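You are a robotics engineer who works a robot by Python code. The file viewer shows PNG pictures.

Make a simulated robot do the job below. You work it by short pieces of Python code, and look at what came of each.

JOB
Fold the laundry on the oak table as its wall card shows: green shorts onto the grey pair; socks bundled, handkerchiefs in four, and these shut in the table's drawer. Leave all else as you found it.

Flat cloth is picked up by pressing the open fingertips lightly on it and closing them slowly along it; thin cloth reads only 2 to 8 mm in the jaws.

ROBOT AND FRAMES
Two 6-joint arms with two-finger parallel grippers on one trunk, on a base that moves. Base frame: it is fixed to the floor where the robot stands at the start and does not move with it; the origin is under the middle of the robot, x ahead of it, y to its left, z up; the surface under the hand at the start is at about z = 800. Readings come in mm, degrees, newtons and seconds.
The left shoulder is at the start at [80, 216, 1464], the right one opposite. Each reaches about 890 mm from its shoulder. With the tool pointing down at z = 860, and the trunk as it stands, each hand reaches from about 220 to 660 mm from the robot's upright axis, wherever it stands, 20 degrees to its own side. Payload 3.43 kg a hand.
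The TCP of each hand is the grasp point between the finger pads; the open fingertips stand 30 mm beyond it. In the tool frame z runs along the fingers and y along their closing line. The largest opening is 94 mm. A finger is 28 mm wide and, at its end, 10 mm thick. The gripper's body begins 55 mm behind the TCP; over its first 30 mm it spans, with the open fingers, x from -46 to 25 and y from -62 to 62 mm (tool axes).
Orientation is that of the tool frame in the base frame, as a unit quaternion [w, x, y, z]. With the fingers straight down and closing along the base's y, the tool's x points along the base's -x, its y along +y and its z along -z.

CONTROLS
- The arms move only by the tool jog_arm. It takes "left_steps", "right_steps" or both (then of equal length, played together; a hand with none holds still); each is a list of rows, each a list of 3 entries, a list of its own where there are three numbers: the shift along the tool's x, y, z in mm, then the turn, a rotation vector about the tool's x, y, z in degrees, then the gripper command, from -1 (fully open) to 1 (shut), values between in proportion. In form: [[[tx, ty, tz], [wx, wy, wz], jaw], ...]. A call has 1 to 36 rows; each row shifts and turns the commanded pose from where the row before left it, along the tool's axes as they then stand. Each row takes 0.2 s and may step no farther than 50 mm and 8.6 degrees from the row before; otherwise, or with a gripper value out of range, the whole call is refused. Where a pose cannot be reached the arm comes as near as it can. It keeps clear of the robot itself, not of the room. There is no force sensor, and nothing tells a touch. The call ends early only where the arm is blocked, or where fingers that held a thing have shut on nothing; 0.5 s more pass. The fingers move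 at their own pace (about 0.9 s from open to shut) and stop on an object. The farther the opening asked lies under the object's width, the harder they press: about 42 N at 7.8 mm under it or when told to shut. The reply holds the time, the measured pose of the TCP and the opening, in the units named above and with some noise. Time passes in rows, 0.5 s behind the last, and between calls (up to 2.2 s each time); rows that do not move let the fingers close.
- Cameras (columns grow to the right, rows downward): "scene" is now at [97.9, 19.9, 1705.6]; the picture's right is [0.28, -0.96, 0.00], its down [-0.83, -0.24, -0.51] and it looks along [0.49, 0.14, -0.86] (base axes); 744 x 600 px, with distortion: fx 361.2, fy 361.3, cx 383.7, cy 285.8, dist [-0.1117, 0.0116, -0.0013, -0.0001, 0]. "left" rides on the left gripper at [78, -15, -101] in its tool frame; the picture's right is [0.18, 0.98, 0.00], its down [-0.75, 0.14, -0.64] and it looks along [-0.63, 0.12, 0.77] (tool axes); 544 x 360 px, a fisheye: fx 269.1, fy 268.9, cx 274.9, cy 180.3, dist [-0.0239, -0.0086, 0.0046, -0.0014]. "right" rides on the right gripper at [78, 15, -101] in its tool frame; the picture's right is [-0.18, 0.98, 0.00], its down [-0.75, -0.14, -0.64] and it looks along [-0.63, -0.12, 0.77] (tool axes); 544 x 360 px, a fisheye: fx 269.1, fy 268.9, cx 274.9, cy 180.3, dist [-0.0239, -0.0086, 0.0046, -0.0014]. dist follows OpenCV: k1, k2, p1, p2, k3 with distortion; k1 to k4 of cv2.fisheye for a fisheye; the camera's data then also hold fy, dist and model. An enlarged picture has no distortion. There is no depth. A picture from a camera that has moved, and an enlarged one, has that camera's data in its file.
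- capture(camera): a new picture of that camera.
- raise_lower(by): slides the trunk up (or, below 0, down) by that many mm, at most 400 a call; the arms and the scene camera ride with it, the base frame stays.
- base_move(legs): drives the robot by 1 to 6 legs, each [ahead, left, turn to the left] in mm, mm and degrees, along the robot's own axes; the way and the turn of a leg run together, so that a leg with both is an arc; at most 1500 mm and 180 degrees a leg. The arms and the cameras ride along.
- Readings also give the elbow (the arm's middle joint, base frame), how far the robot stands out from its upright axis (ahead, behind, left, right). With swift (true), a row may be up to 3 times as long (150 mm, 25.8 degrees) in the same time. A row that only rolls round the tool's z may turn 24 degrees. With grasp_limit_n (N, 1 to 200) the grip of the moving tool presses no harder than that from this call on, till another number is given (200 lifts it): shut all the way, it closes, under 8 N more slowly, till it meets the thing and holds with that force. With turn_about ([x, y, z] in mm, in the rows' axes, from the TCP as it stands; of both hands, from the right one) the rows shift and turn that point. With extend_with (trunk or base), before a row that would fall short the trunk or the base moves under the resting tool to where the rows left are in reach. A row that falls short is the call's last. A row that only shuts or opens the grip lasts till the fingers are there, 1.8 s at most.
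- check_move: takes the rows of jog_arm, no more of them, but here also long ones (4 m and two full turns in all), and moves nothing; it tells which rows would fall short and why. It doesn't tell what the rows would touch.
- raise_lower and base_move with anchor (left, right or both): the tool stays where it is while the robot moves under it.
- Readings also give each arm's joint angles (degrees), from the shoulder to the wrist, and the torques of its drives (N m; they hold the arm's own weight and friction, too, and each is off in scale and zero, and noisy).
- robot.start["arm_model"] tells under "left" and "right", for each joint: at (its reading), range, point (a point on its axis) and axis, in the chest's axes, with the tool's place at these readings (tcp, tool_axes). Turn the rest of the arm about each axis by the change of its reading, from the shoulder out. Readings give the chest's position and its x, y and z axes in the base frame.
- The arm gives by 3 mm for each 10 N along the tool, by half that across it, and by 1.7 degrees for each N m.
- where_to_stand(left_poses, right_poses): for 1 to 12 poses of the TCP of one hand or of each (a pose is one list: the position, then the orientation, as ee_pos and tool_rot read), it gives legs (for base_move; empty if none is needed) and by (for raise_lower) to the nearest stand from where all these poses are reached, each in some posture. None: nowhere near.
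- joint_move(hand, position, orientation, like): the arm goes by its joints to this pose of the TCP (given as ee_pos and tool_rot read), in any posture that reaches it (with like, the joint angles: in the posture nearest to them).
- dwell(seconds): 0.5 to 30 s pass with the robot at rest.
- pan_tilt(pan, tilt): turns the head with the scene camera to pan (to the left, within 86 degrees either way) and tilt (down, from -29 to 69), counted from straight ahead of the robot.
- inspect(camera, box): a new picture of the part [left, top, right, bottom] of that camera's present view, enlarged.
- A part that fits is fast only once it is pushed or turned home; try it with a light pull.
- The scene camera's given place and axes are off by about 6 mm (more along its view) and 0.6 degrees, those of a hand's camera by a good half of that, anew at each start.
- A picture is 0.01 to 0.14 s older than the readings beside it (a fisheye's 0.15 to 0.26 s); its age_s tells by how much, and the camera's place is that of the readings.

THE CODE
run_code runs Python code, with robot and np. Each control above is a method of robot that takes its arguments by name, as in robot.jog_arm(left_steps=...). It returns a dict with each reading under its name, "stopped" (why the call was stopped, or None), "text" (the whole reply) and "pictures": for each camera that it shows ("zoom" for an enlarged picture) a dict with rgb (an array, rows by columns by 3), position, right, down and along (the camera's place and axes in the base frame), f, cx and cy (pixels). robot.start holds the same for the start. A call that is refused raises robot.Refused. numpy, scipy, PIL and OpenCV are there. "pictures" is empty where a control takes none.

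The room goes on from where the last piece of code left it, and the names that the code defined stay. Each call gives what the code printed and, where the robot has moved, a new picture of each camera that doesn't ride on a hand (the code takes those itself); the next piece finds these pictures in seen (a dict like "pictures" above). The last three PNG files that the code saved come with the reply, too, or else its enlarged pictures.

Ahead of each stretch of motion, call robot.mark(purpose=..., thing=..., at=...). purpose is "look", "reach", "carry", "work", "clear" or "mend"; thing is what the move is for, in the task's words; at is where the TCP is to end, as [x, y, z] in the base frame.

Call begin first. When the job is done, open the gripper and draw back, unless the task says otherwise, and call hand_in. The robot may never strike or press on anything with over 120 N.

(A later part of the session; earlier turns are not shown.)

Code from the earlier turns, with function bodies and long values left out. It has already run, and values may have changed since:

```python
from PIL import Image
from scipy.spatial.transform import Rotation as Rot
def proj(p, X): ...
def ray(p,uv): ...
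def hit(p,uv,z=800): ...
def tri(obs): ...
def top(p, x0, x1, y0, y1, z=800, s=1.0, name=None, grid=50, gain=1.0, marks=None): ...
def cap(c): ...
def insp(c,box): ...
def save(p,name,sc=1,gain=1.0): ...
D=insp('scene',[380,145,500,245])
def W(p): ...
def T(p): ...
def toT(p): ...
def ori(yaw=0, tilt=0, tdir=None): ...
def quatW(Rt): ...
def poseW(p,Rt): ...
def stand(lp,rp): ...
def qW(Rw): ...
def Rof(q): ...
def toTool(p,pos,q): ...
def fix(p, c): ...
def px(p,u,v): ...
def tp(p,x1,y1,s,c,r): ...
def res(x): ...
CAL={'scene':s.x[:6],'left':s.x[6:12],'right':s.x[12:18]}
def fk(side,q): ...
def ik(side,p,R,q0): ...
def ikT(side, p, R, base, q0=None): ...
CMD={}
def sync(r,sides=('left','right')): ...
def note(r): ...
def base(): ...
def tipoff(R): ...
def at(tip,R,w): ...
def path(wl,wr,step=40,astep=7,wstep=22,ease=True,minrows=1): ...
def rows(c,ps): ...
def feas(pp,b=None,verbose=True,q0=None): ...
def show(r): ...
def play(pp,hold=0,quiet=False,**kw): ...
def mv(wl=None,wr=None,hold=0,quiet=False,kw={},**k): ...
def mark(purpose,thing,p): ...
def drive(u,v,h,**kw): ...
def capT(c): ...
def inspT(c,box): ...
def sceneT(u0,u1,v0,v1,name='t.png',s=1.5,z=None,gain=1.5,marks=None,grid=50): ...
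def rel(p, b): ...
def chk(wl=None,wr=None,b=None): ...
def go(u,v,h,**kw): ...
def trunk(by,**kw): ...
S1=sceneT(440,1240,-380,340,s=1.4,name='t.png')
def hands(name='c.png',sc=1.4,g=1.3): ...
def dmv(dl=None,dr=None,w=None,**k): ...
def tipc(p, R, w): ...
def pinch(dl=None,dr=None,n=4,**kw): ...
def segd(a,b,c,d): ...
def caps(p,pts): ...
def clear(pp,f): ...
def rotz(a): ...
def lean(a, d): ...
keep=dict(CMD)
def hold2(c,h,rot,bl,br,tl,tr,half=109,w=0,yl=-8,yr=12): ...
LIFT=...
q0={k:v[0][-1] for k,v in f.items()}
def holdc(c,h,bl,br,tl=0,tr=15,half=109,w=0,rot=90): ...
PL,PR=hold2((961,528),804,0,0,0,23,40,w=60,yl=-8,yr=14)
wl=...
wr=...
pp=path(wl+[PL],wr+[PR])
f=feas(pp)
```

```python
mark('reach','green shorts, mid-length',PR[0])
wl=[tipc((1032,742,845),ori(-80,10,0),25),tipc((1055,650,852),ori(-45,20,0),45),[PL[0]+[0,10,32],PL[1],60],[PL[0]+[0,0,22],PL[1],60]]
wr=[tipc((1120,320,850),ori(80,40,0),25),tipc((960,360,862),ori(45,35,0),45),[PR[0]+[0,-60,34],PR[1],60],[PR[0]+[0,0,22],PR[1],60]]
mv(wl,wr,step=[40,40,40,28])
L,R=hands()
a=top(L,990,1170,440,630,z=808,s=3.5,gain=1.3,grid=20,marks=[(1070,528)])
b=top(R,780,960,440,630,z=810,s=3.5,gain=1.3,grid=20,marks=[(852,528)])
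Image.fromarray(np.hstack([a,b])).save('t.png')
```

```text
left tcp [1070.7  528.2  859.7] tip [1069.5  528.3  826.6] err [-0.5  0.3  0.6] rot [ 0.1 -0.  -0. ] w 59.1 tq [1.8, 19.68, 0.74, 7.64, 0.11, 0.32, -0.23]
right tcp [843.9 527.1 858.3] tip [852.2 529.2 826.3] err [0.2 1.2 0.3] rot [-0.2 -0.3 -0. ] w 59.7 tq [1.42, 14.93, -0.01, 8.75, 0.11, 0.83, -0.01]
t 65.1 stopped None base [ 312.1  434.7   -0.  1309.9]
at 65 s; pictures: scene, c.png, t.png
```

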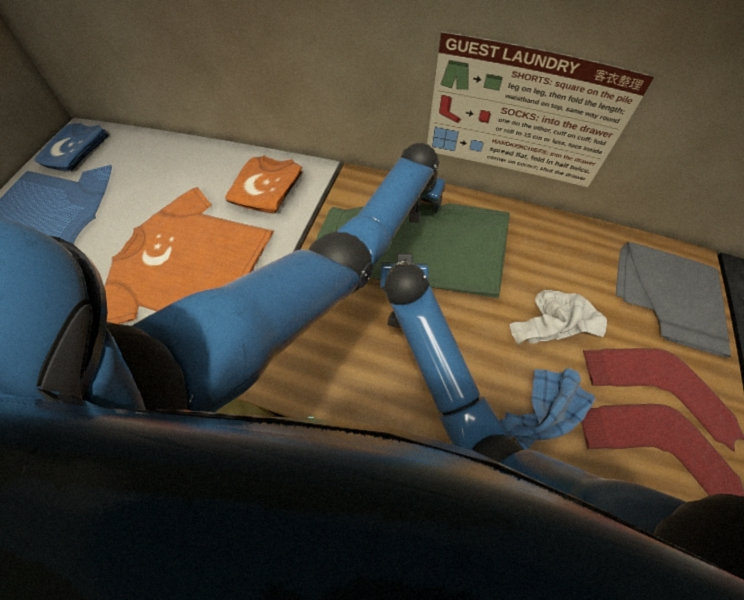

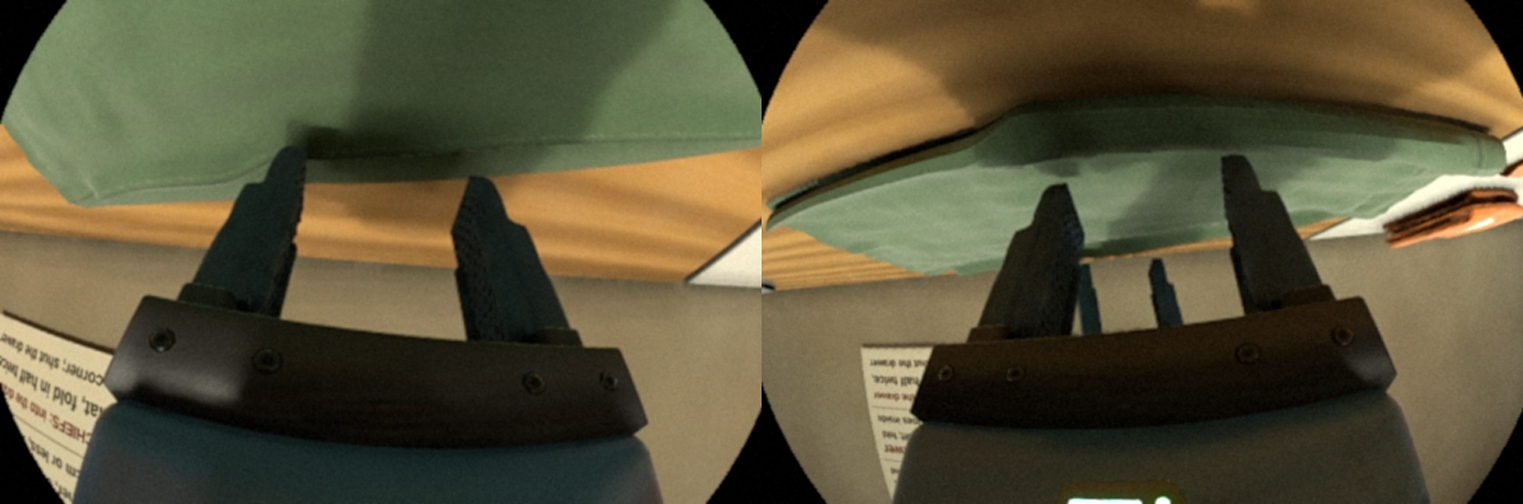

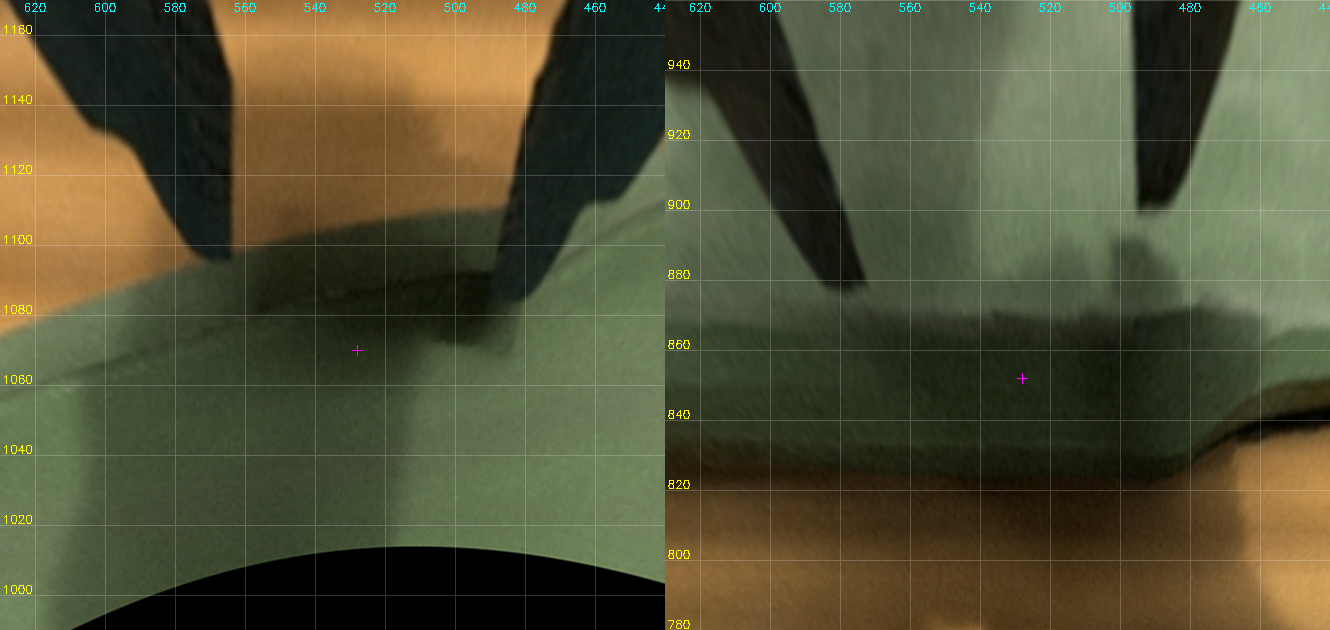

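```python
PL,PR=hold2((956,528),803,0,0,0,23,40,half=104,w=60,yl=-8,yr=14)
mv([PL],[PR],step=9)
```

```text
left tcp [1060.5  528.8  837.7] tip [1059.3  529.   804.6] err [-0.7  1.   1.6] rot [ 0.1 -0.1 -0. ] w 59.1 tq [1.79, 17.95, 0.61, 6.35, 0.17, 0.0, -0.14]
right tcp [844.4 526.8 838.1] tip [852.7 528.9 806.1] err [0.7 0.9 3.1] rot [ 0.3 -0.5 -0.2] w 59.4 tq [0.85, 12.18, 0.2, 6.38, 0.31, 0.2, 0.02]
t 66.5 stopped None base [ 311.7  434.8   -0.  1310. ]
at 66 s; pictures: scene
```

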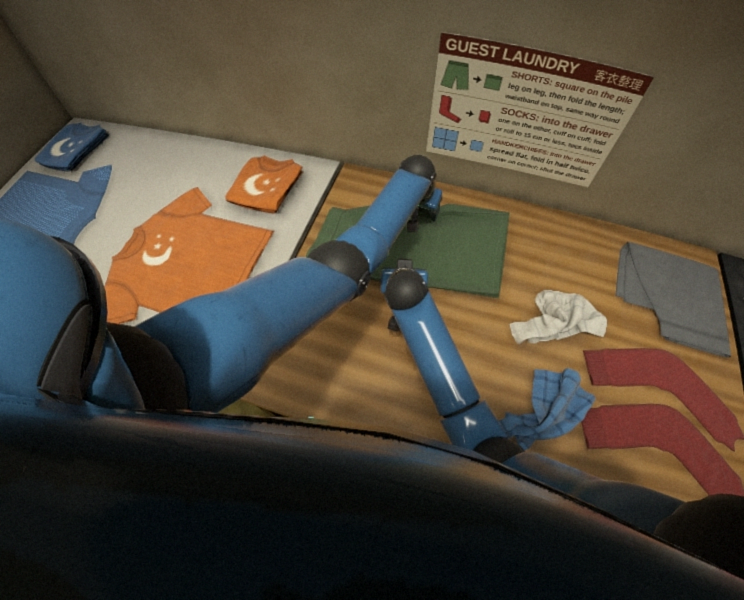

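```python
mark('work','green shorts, fold the length',PR[0])
CMDz=CMD['left'][0].copy()
pp={}
n=6
for s_,dz in (('left',-1.2),('right',0)):
    c=CMD[s_]; pp[s_]=[[c[0]+[0,0,dz],c[1],c[2]*(1-i/n)] for i in range(0,n+1)]
r=play(pp,hold=1)
L,R=hands()
```

```text
left tcp [1059.8  529.2  837.3] tip [1058.7  529.3  804.2] err [-1.3  1.3  2.4] rot [ 0.2 -0.  -0. ] w 4.3 tq [1.56, 16.46, 0.57, 5.57, 0.2, 0.09, -0.13]
right tcp [843.6 526.9 837.1] tip [851.9 529.  805.1] err [-0.1  1.   2.1] rot [ 0.2 -0.4  0.1] w 3.5 tq [1.23, 12.16, 0.14, 6.6, 0.25, 0.26, 0.01]
t 70.1 stopped None base [ 311.2  435.    -0.  1309.9]
at 70 s; pictures: scene, c.png
```

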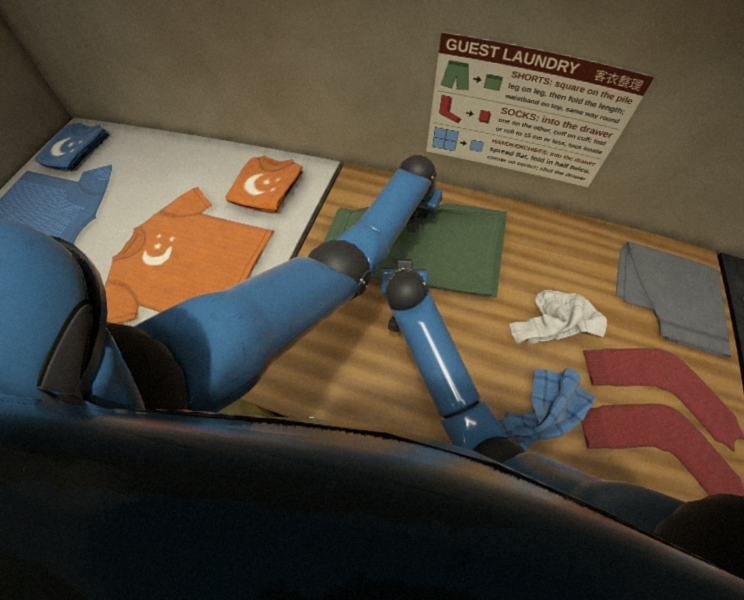

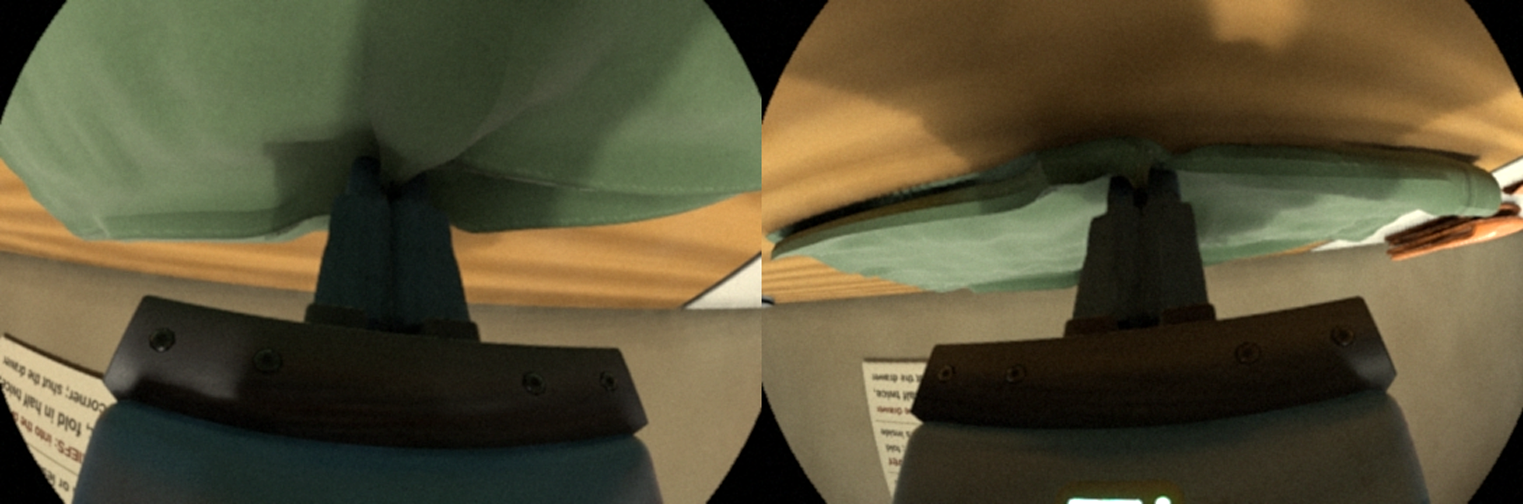

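```python
Z=sceneT(780,1220,250,820,s=2,z=808,marks=[(1146,296),(1025,775),(865,294)],gain=1.8)
save(insp('left',[130,20,420,220]),'c.png',1.3,1.6); save(insp('right',[130,40,420,220]),'d.png',1.3,2.2)
```

```text
at 70 s; pictures: t.png, c.png, d.png
```

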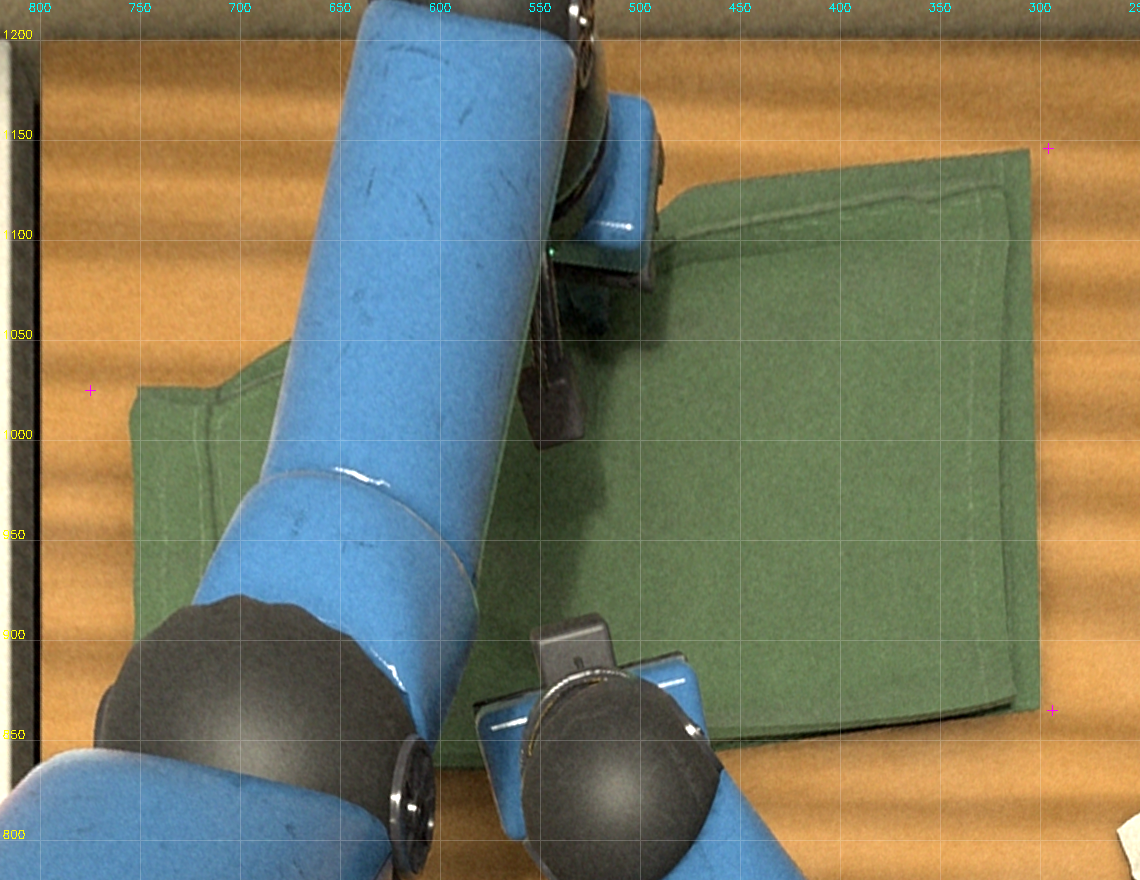

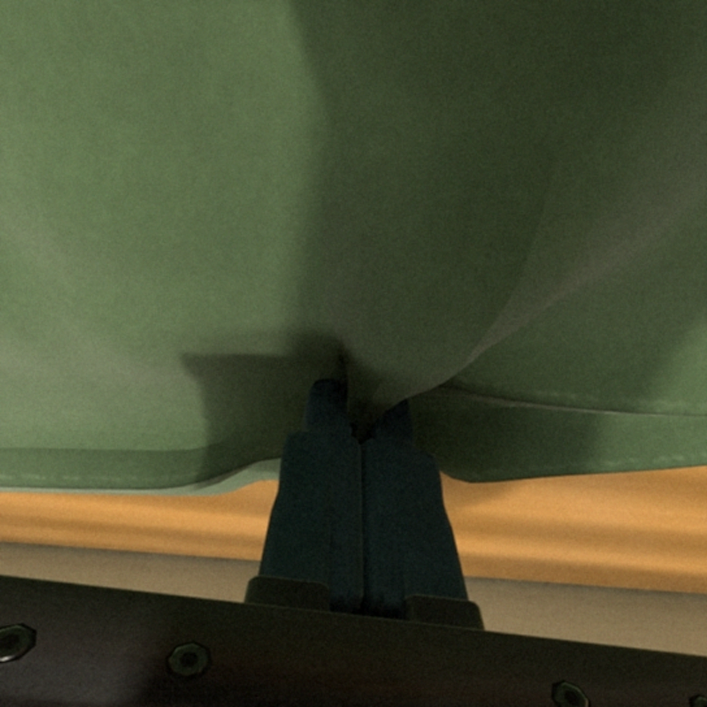

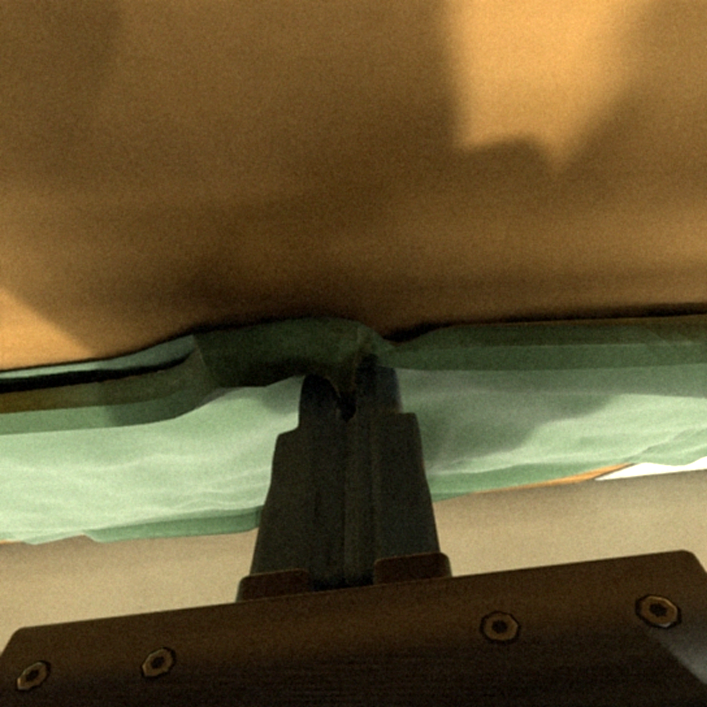

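```python
H=lambda c,h,rot,bl,br,tl,tr,yl=-8,yr=14: hold2(c,h,rot,bl,br,tl,tr,half=104,w=0,yl=yl,yr=yr)
a=H((954,528),850,8,1,2,23,40)
pp=path([a[0]],[a[1]],step=14); f=feas(pp); clear(pp,f); print(chk([a[0]],[a[1]]))
mark('work','green shorts, fold the length',a[1][0])
mv([a[0]],[a[1]],step=14)
L,R=hands()
Z=sceneT(780,1220,250,820,s=2,z=808,marks=[(1146,296),(1025,775),(865,294)],gain=1.8)
```

```text
left 5 err 0.0 bad [] qmin [-11.  43.  41.  -4. -73.   4.] qmax [-10.  46.  54.  -2. -64.  11.] dq 4.3 elbz 1069 camz 903
right 5 err 0.0 bad [] qmin [-40.   9.  92. -17. -70.  14.] qmax [-37.  11. 101. -11. -67.  26.] dq 3.5 elbz 958 camz 868
clearance [22, 23, 25, 29, 32] (1, 1)
every row is in reach
left tcp [1056.3  542.9  883.5] tip [1055.7  542.9  850.4] err [-1.3  0.5  0.4] rot [-0.  -0.1  0.1] w 4.3 tq [1.76, 19.68, 0.49, 7.86, -0.25, 0.37, -0.08]
right tcp [842.  510.8 882.3] tip [851.  514.  850.6] err [0.  0.5 0.6] rot [-0.2 -0.1  0.1] w 3.0 tq [1.63, 15.13, 0.12, 8.13, 0.12, 0.84, 0.05]
t 71.7 stopped None base [ 312.1  434.9   -0.  1309.9]
at 72 s; pictures: scene, c.png, t.png
```

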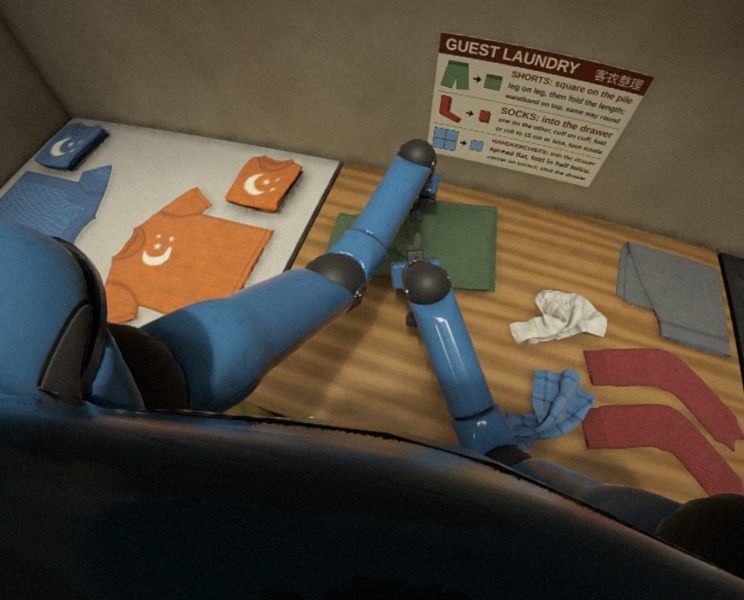

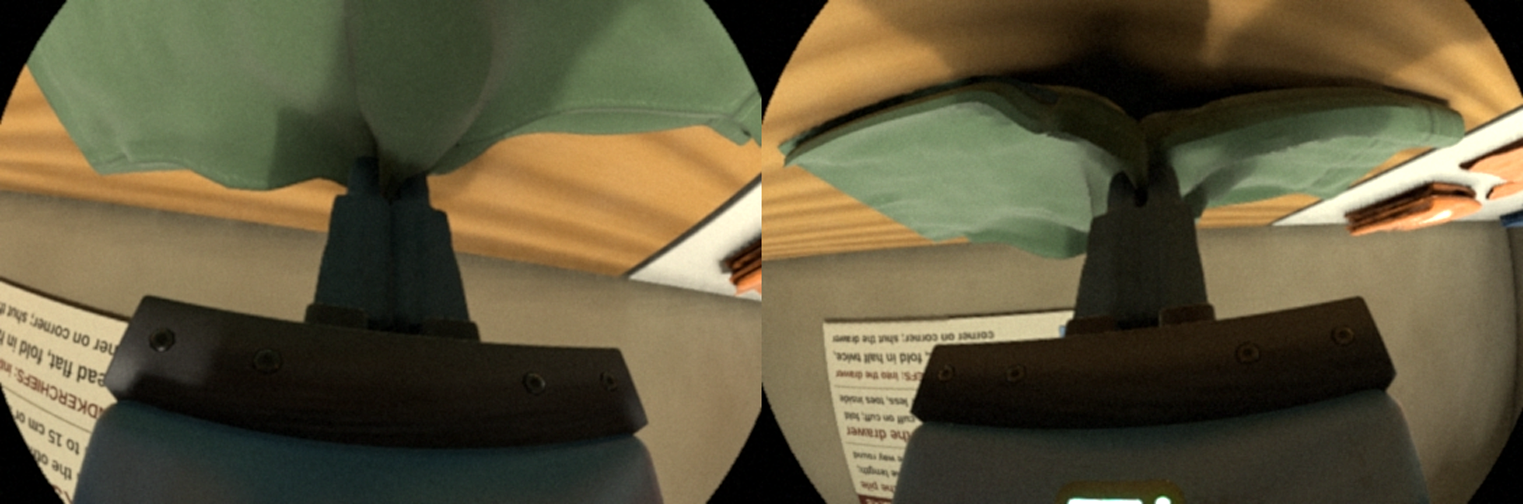

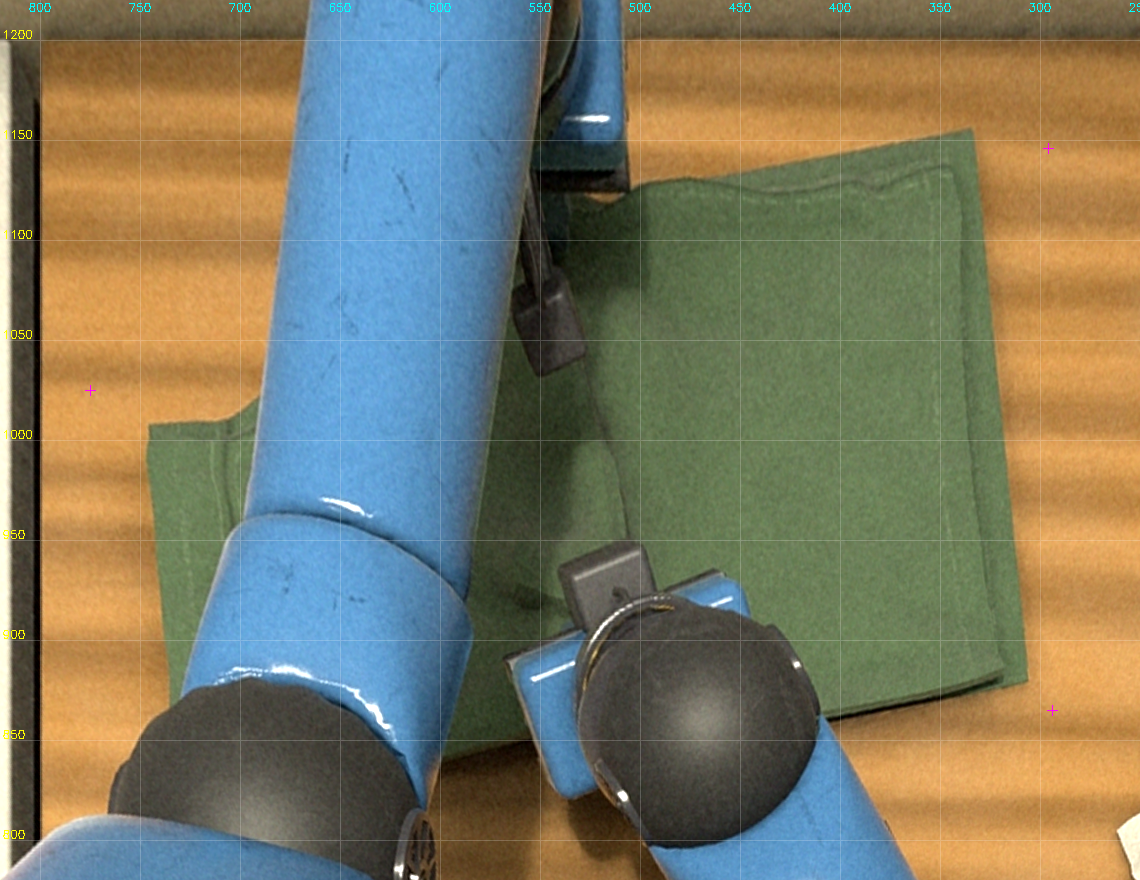

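```python
LIFT=[H((948,520),930,24,10,12,21,38),H((930,490),1015,48,28,28,16,32),H((895,420),1080,74,45,45,8,24,-4,7),hold2((868,300),1092,90,55,55,0,15,half=105,yl=0,yr=0)]
wl=[a for a,b in LIFT]; wr=[b for a,b in LIFT]
pp=path(wl,wr,step=30); f=feas(pp); clear(pp,f); print(chk(wl,wr))
mark('carry','green shorts',wr[-1][0])
play(pp)
L,R=hands()
save(inspT('scene',[370,130,640,400]),'d.png',gain=1.6)
```

```text
left 17 err 0.0 bad [] qmin [ -39.   20.   59.  -31. -102.   13.] qmax [-10.  41. 127.  -5. -76. 111.] dq 8.0 elbz 983 camz 956
right 17 err 0.0 bad [] qmin [ -36.    7.  105.   -9. -100.  -95.] qmax [ 14.  14. 140.  27. -71.  10.] dq 8.9 elbz 954 camz 917
clearance [39, 35, 34, 38, 49, 49, 50, 54, 60, 66, 72, 80, 89, 91, 91, 91, 92] (1, 3)
every row is in reach
left tcp [ 843.   418.2 1109.6] tip [ 867.5  418.2 1092.4] err [-0.5 -0.8  0.4] rot [ 0.   0.  -0.2] w 4.3 tq [3.39, 12.05, 0.63, 7.0, -0.81, 0.86, -0.07]
right tcp [ 840.8  201.4 1111.5] tip [ 867.5  195.7 1092.8] err [-0.5  0.7  0.8] rot [-0.1  0.2  0.4] w 3.0 tq [1.9, 13.4, 0.4, 5.98, -0.14, 1.41, 0.05]
t 75.6 stopped None base [ 312.4  434.7   -0.  1309.9]
at 78 s; pictures: scene, c.png, d.png
```

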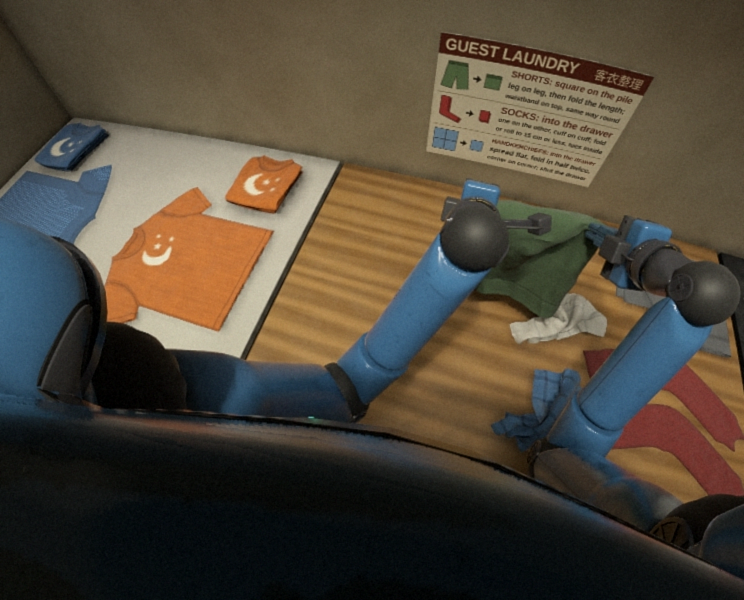

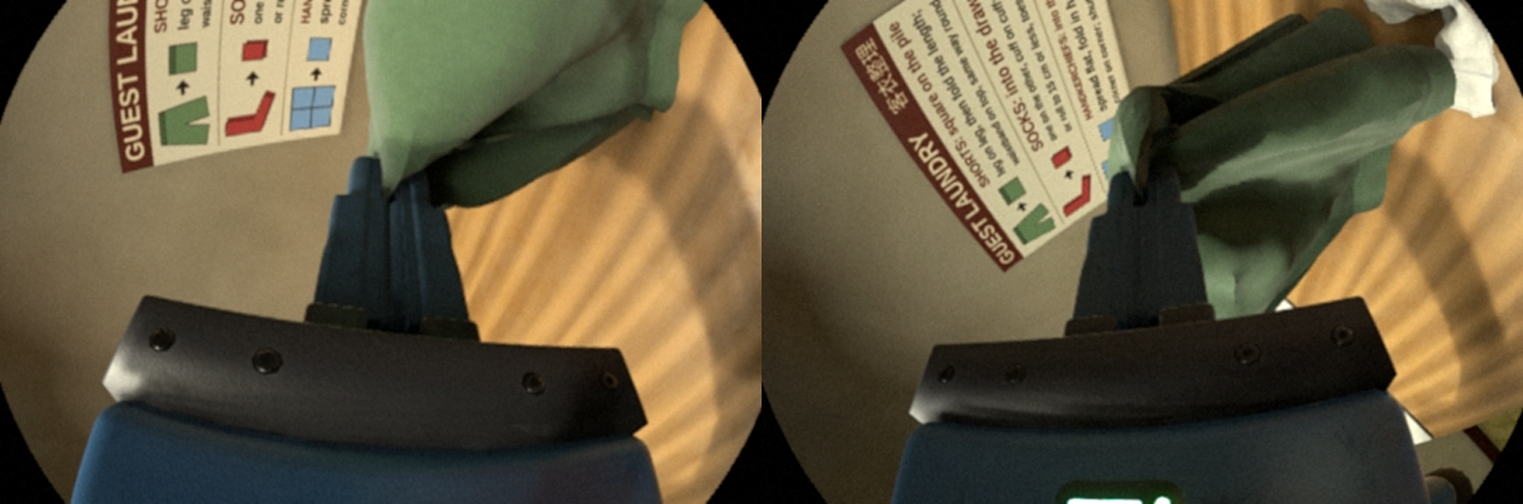

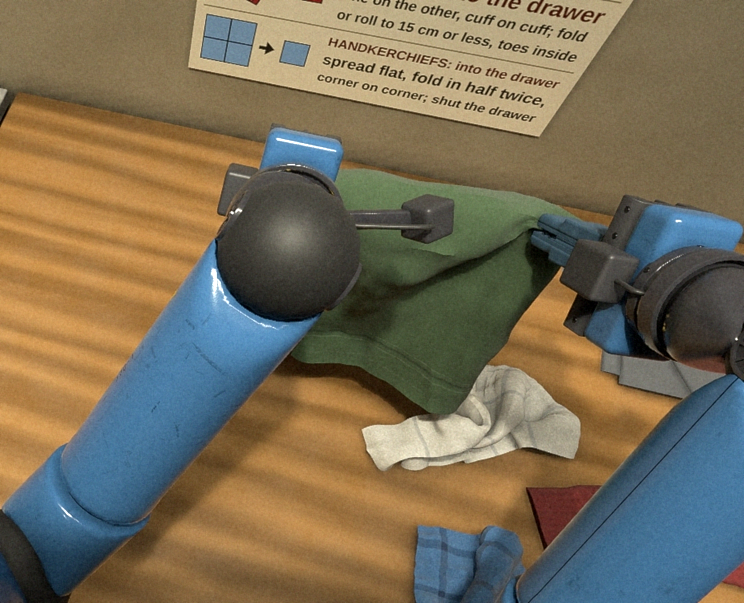

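```python
save(insp('left',[230,0,520,200]),'c.png',1.5,1.8); save(insp('right',[230,0,544,240]),'t.png',1.5,2.4)
save(inspT('scene',[460,185,620,335]),'d.png',1.3,gain=2.2)
```

```text
at 79 s; pictures: c.png, t.png, d.png
```

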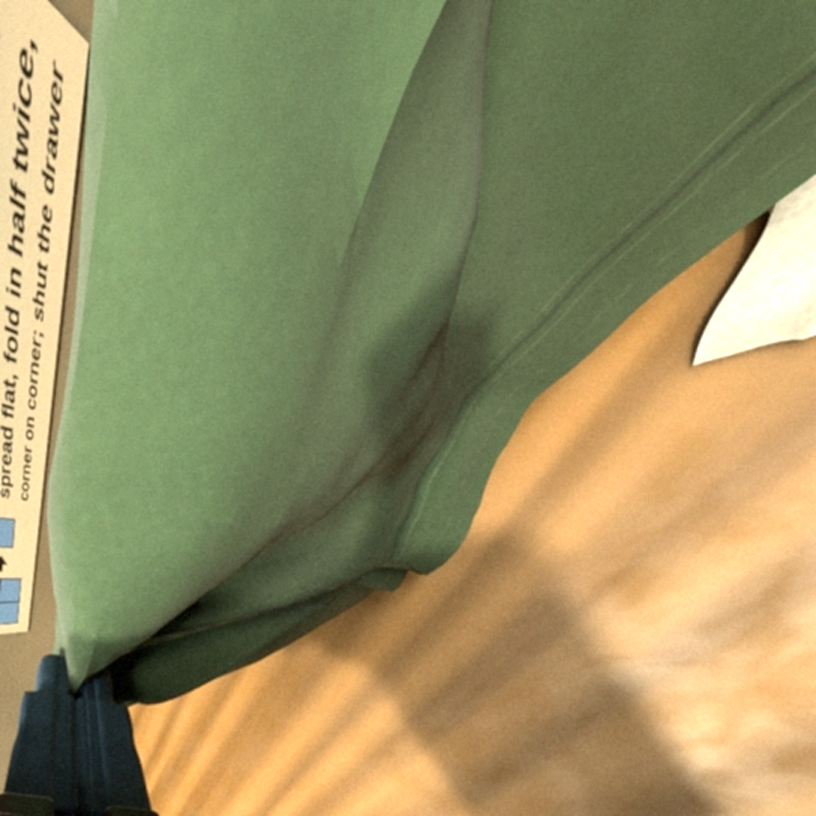

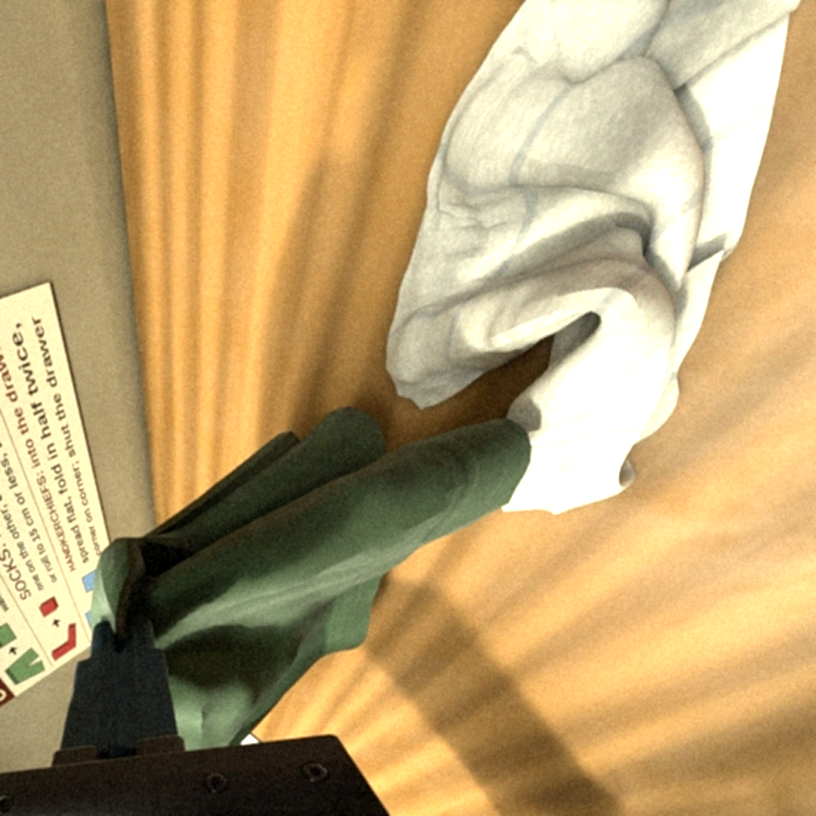

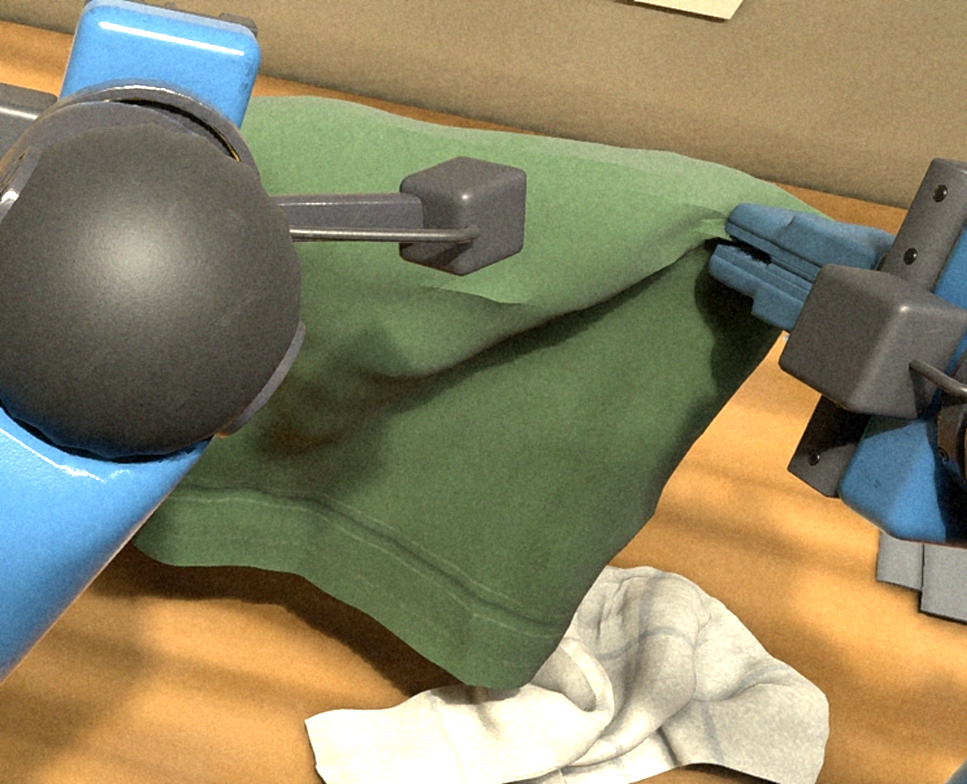

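```python
zs=inspT('scene',[460,185,620,335]); zr=inspT('right',[230,0,544,240]); zl=inspT('left',[230,0,520,200])
print(tri([(zs,(515/1.3,686/1.3)),(zr,(520/1.5,428/1.5))]))
print(tri([(zs,(150/1.3,563/1.3)),(zl,(425/1.5,573/1.5))]))
print('white top',tri([(zs,(625/1.3,570/1.3)),(zr,(520/1.5,60/1.5))]))
# grey pile corners from two scene views
D0=fix(toT(D),CAL['scene'])
G=inspT('scene',[600,225,744,370]); save(G,'d.png',gain=1.8)
```

```text
(array([815.40271948, 191.74388495, 866.23640123]), [array([-0.4, -1. ]), array([ 1.2, -0.4])])
(array([829.44388061, 354.14050685, 870.6718623 ]), [array([-5.9, -4.6]), array([ 5.9, -4. ])])
white top (array([941.68162871,  94.82277702, 762.13745418]), [array([11.5, 25.4]), array([-33.5,  33.8])])
at 79 s; pictures: d.png
```

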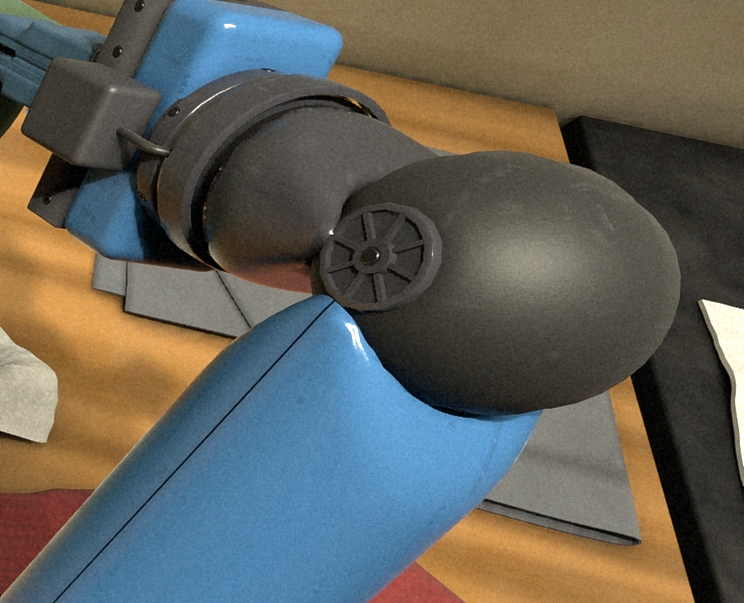

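```python
for nm,d,s1 in (('far right',(594,143),(1136,-304)),('far left',(163,113),(1146,-37)),('near right',(617,474),(872,-296)),('hem low',(87,337),(956,6)),('hem up',(118,353),(945,-12))):
    print(nm,tri([(D0,d),(S1,proj(S1,[s1[0],s1[1],806]))])[0].round(1))
mark('carry','green shorts',[845,-255,1110])
r=go(320,32,-5)
L,R=hands()
```

```text
far right [1130.5 -300.1  809.3]
far left [1140.3  -34.4  809.5]
near right [ 868.1 -292.7  808.7]
hem low [957.7   4.7 802.1]
hem up [947.3 -13.7 801.3]
left tcp [ 844.7  -28.5 1109.2] tip [ 869.   -31.6 1091.9] err [0. 0. 0.] rot [0. 0. 0.] w 4.3 tq [2.84, 12.15, 0.82, 6.16, -1.03, 0.84, -0.07]
right tcp [ 823.  -244.1 1110.5] tip [ 849.1 -252.3 1091.9] err [0. 0. 0.] rot [0. 0. 0.] w 3.0 tq [2.63, 13.39, 0.41, 5.95, -0.02, 1.44, -0.02]
t 81.8 stopped None base [ 318.4   36.9   -5.4 1309.9]
at 83 s; pictures: scene, c.png
```

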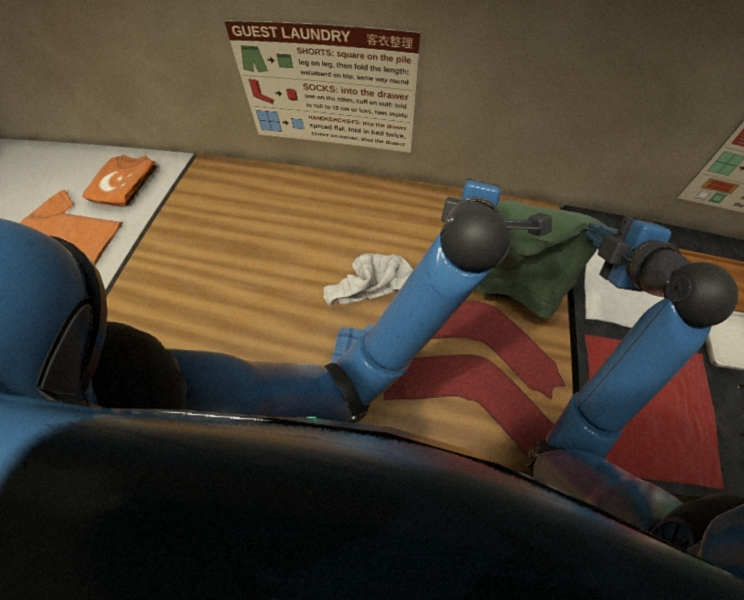

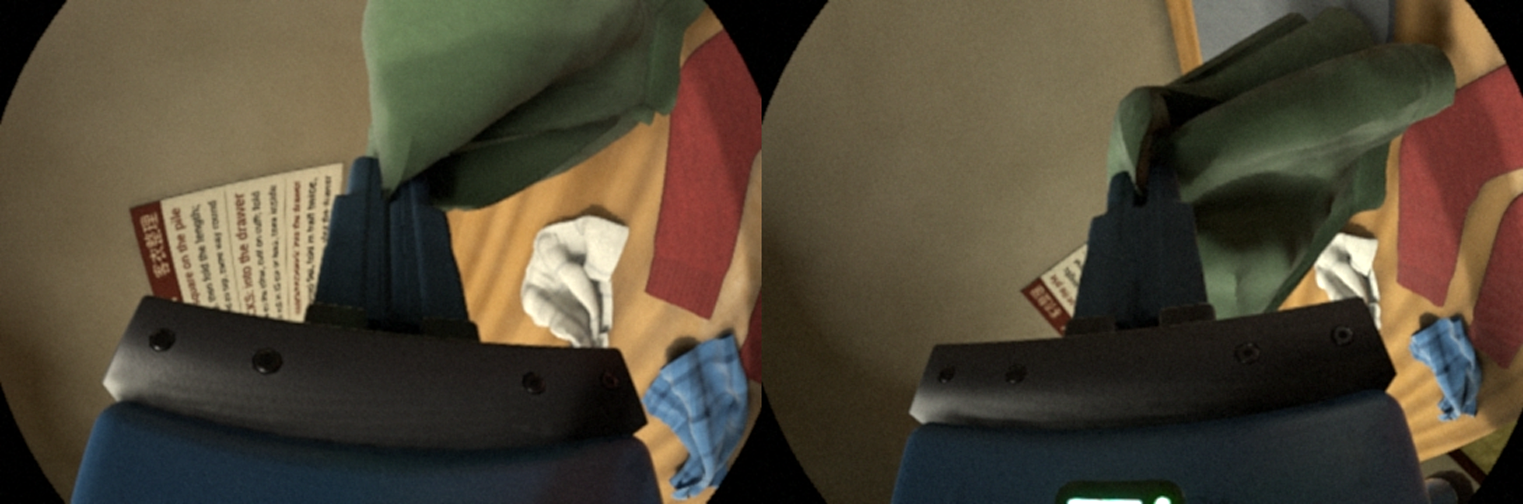

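```python
Hc=lambda u,h,b,tr=15: holdc((u,-171),h,b,b,tl=0,tr=tr,half=106,rot=88)
LAY=[Hc(868,1072,53),Hc(890,1038,48),Hc(990,942,33),Hc(1068,864,29),Hc(1090,838,31)]
wl=[a for a,b in LAY]; wr=[b for a,b in LAY]
pp=path(wl,wr,step=26); f=feas(pp); clear(pp,f); print(chk(wl,wr))
mark('carry','green shorts onto the grey pair',wr[-1][0])
play(pp)
L,R=hands()
Z=sceneT(780,1220,-380,100,s=2,z=815,gain=1.8,marks=[(1130,-300),(1140,-34),(868,-293),(957,5)])
```

```text
left 15 err 0.3 bad [] qmin [-42.  21.  12. -37. -98. 112.] qmax [-23.  61. 124. -15. -47. 126.] dq 18.3 elbz 985 camz 949
right 15 err 0.0 bad [] qmin [   8.   13.   40.   22.  -98. -112.] qmax [ 19.  47. 137.  34. -62. -97.] dq 10.3 elbz 965 camz 931
clearance [92, 93, 93, 93, 93, 93, 93, 93, 93, 93, 93, 93, 93, 93, 93] (5, 3)
every row is in reach
left tcp [1077.8  -51.7  866.2] tip [1093.1  -56.7  840.4] err [-0.9 -0.6  2.2] rot [-0.3 -0.   0. ] w 4.3 tq [3.9, 21.46, 0.68, 6.54, -0.57, 0.16, -0.14]
right tcp [1069.1 -270.5  869. ] tip [1085.7 -276.2  841. ] err [-0.6  0.7  3. ] rot [-0.1 -0.2  0.1] w 3.0 tq [3.41, 24.01, 0.14, 7.37, 0.2, 1.04, 0.03]
t 86.6 stopped None base [ 317.4   38.2   -5.4 1309.9]
at 87 s; pictures: scene, c.png, t.png
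```

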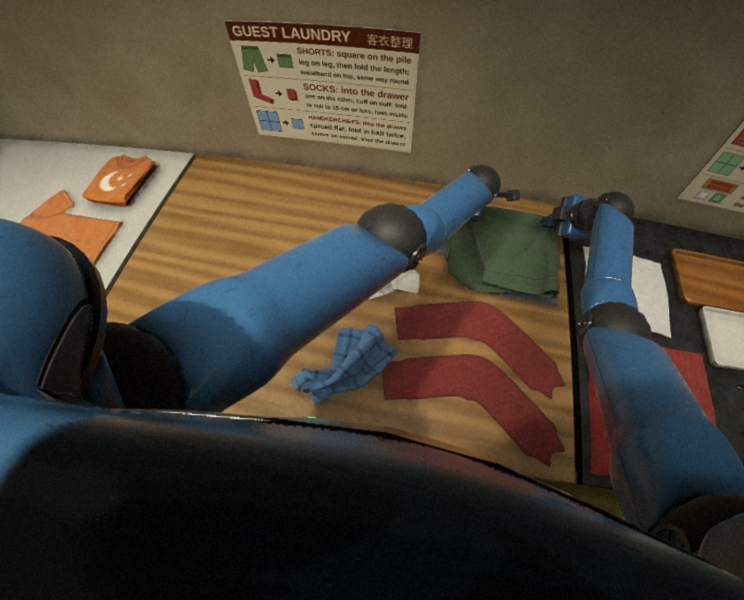

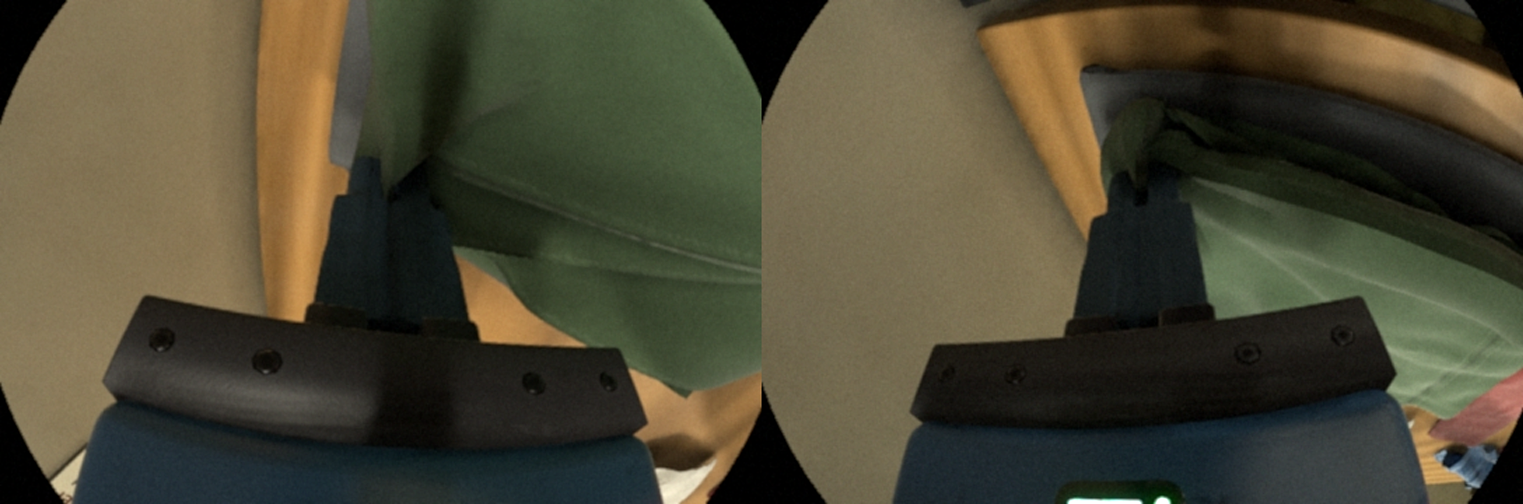

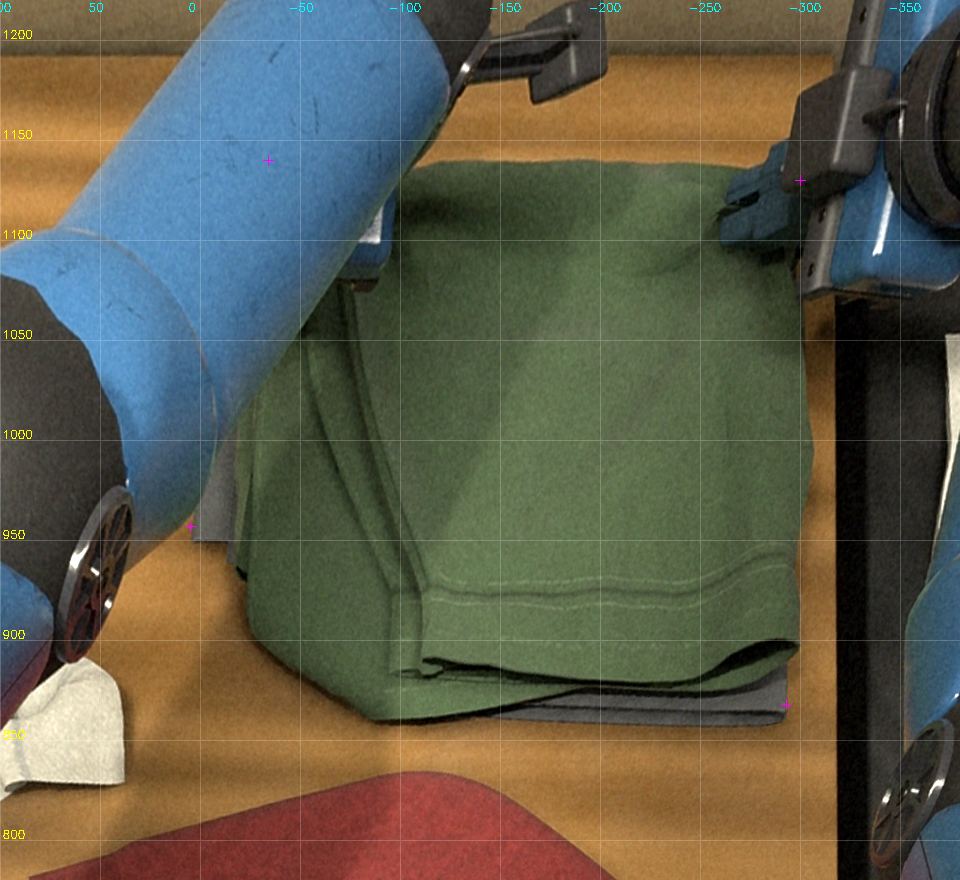

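```python
save(inspT('scene',[435,225,535,305]),'d.png',1.3,gain=2.2)
save(insp('left',[330,120,544,320]),'c.png',1.5,1.8); save(insp('right',[230,30,544,320]),'t.png',1.6,2.4)
```

```text
at 87 s; pictures: d.png, c.png, t.png
```

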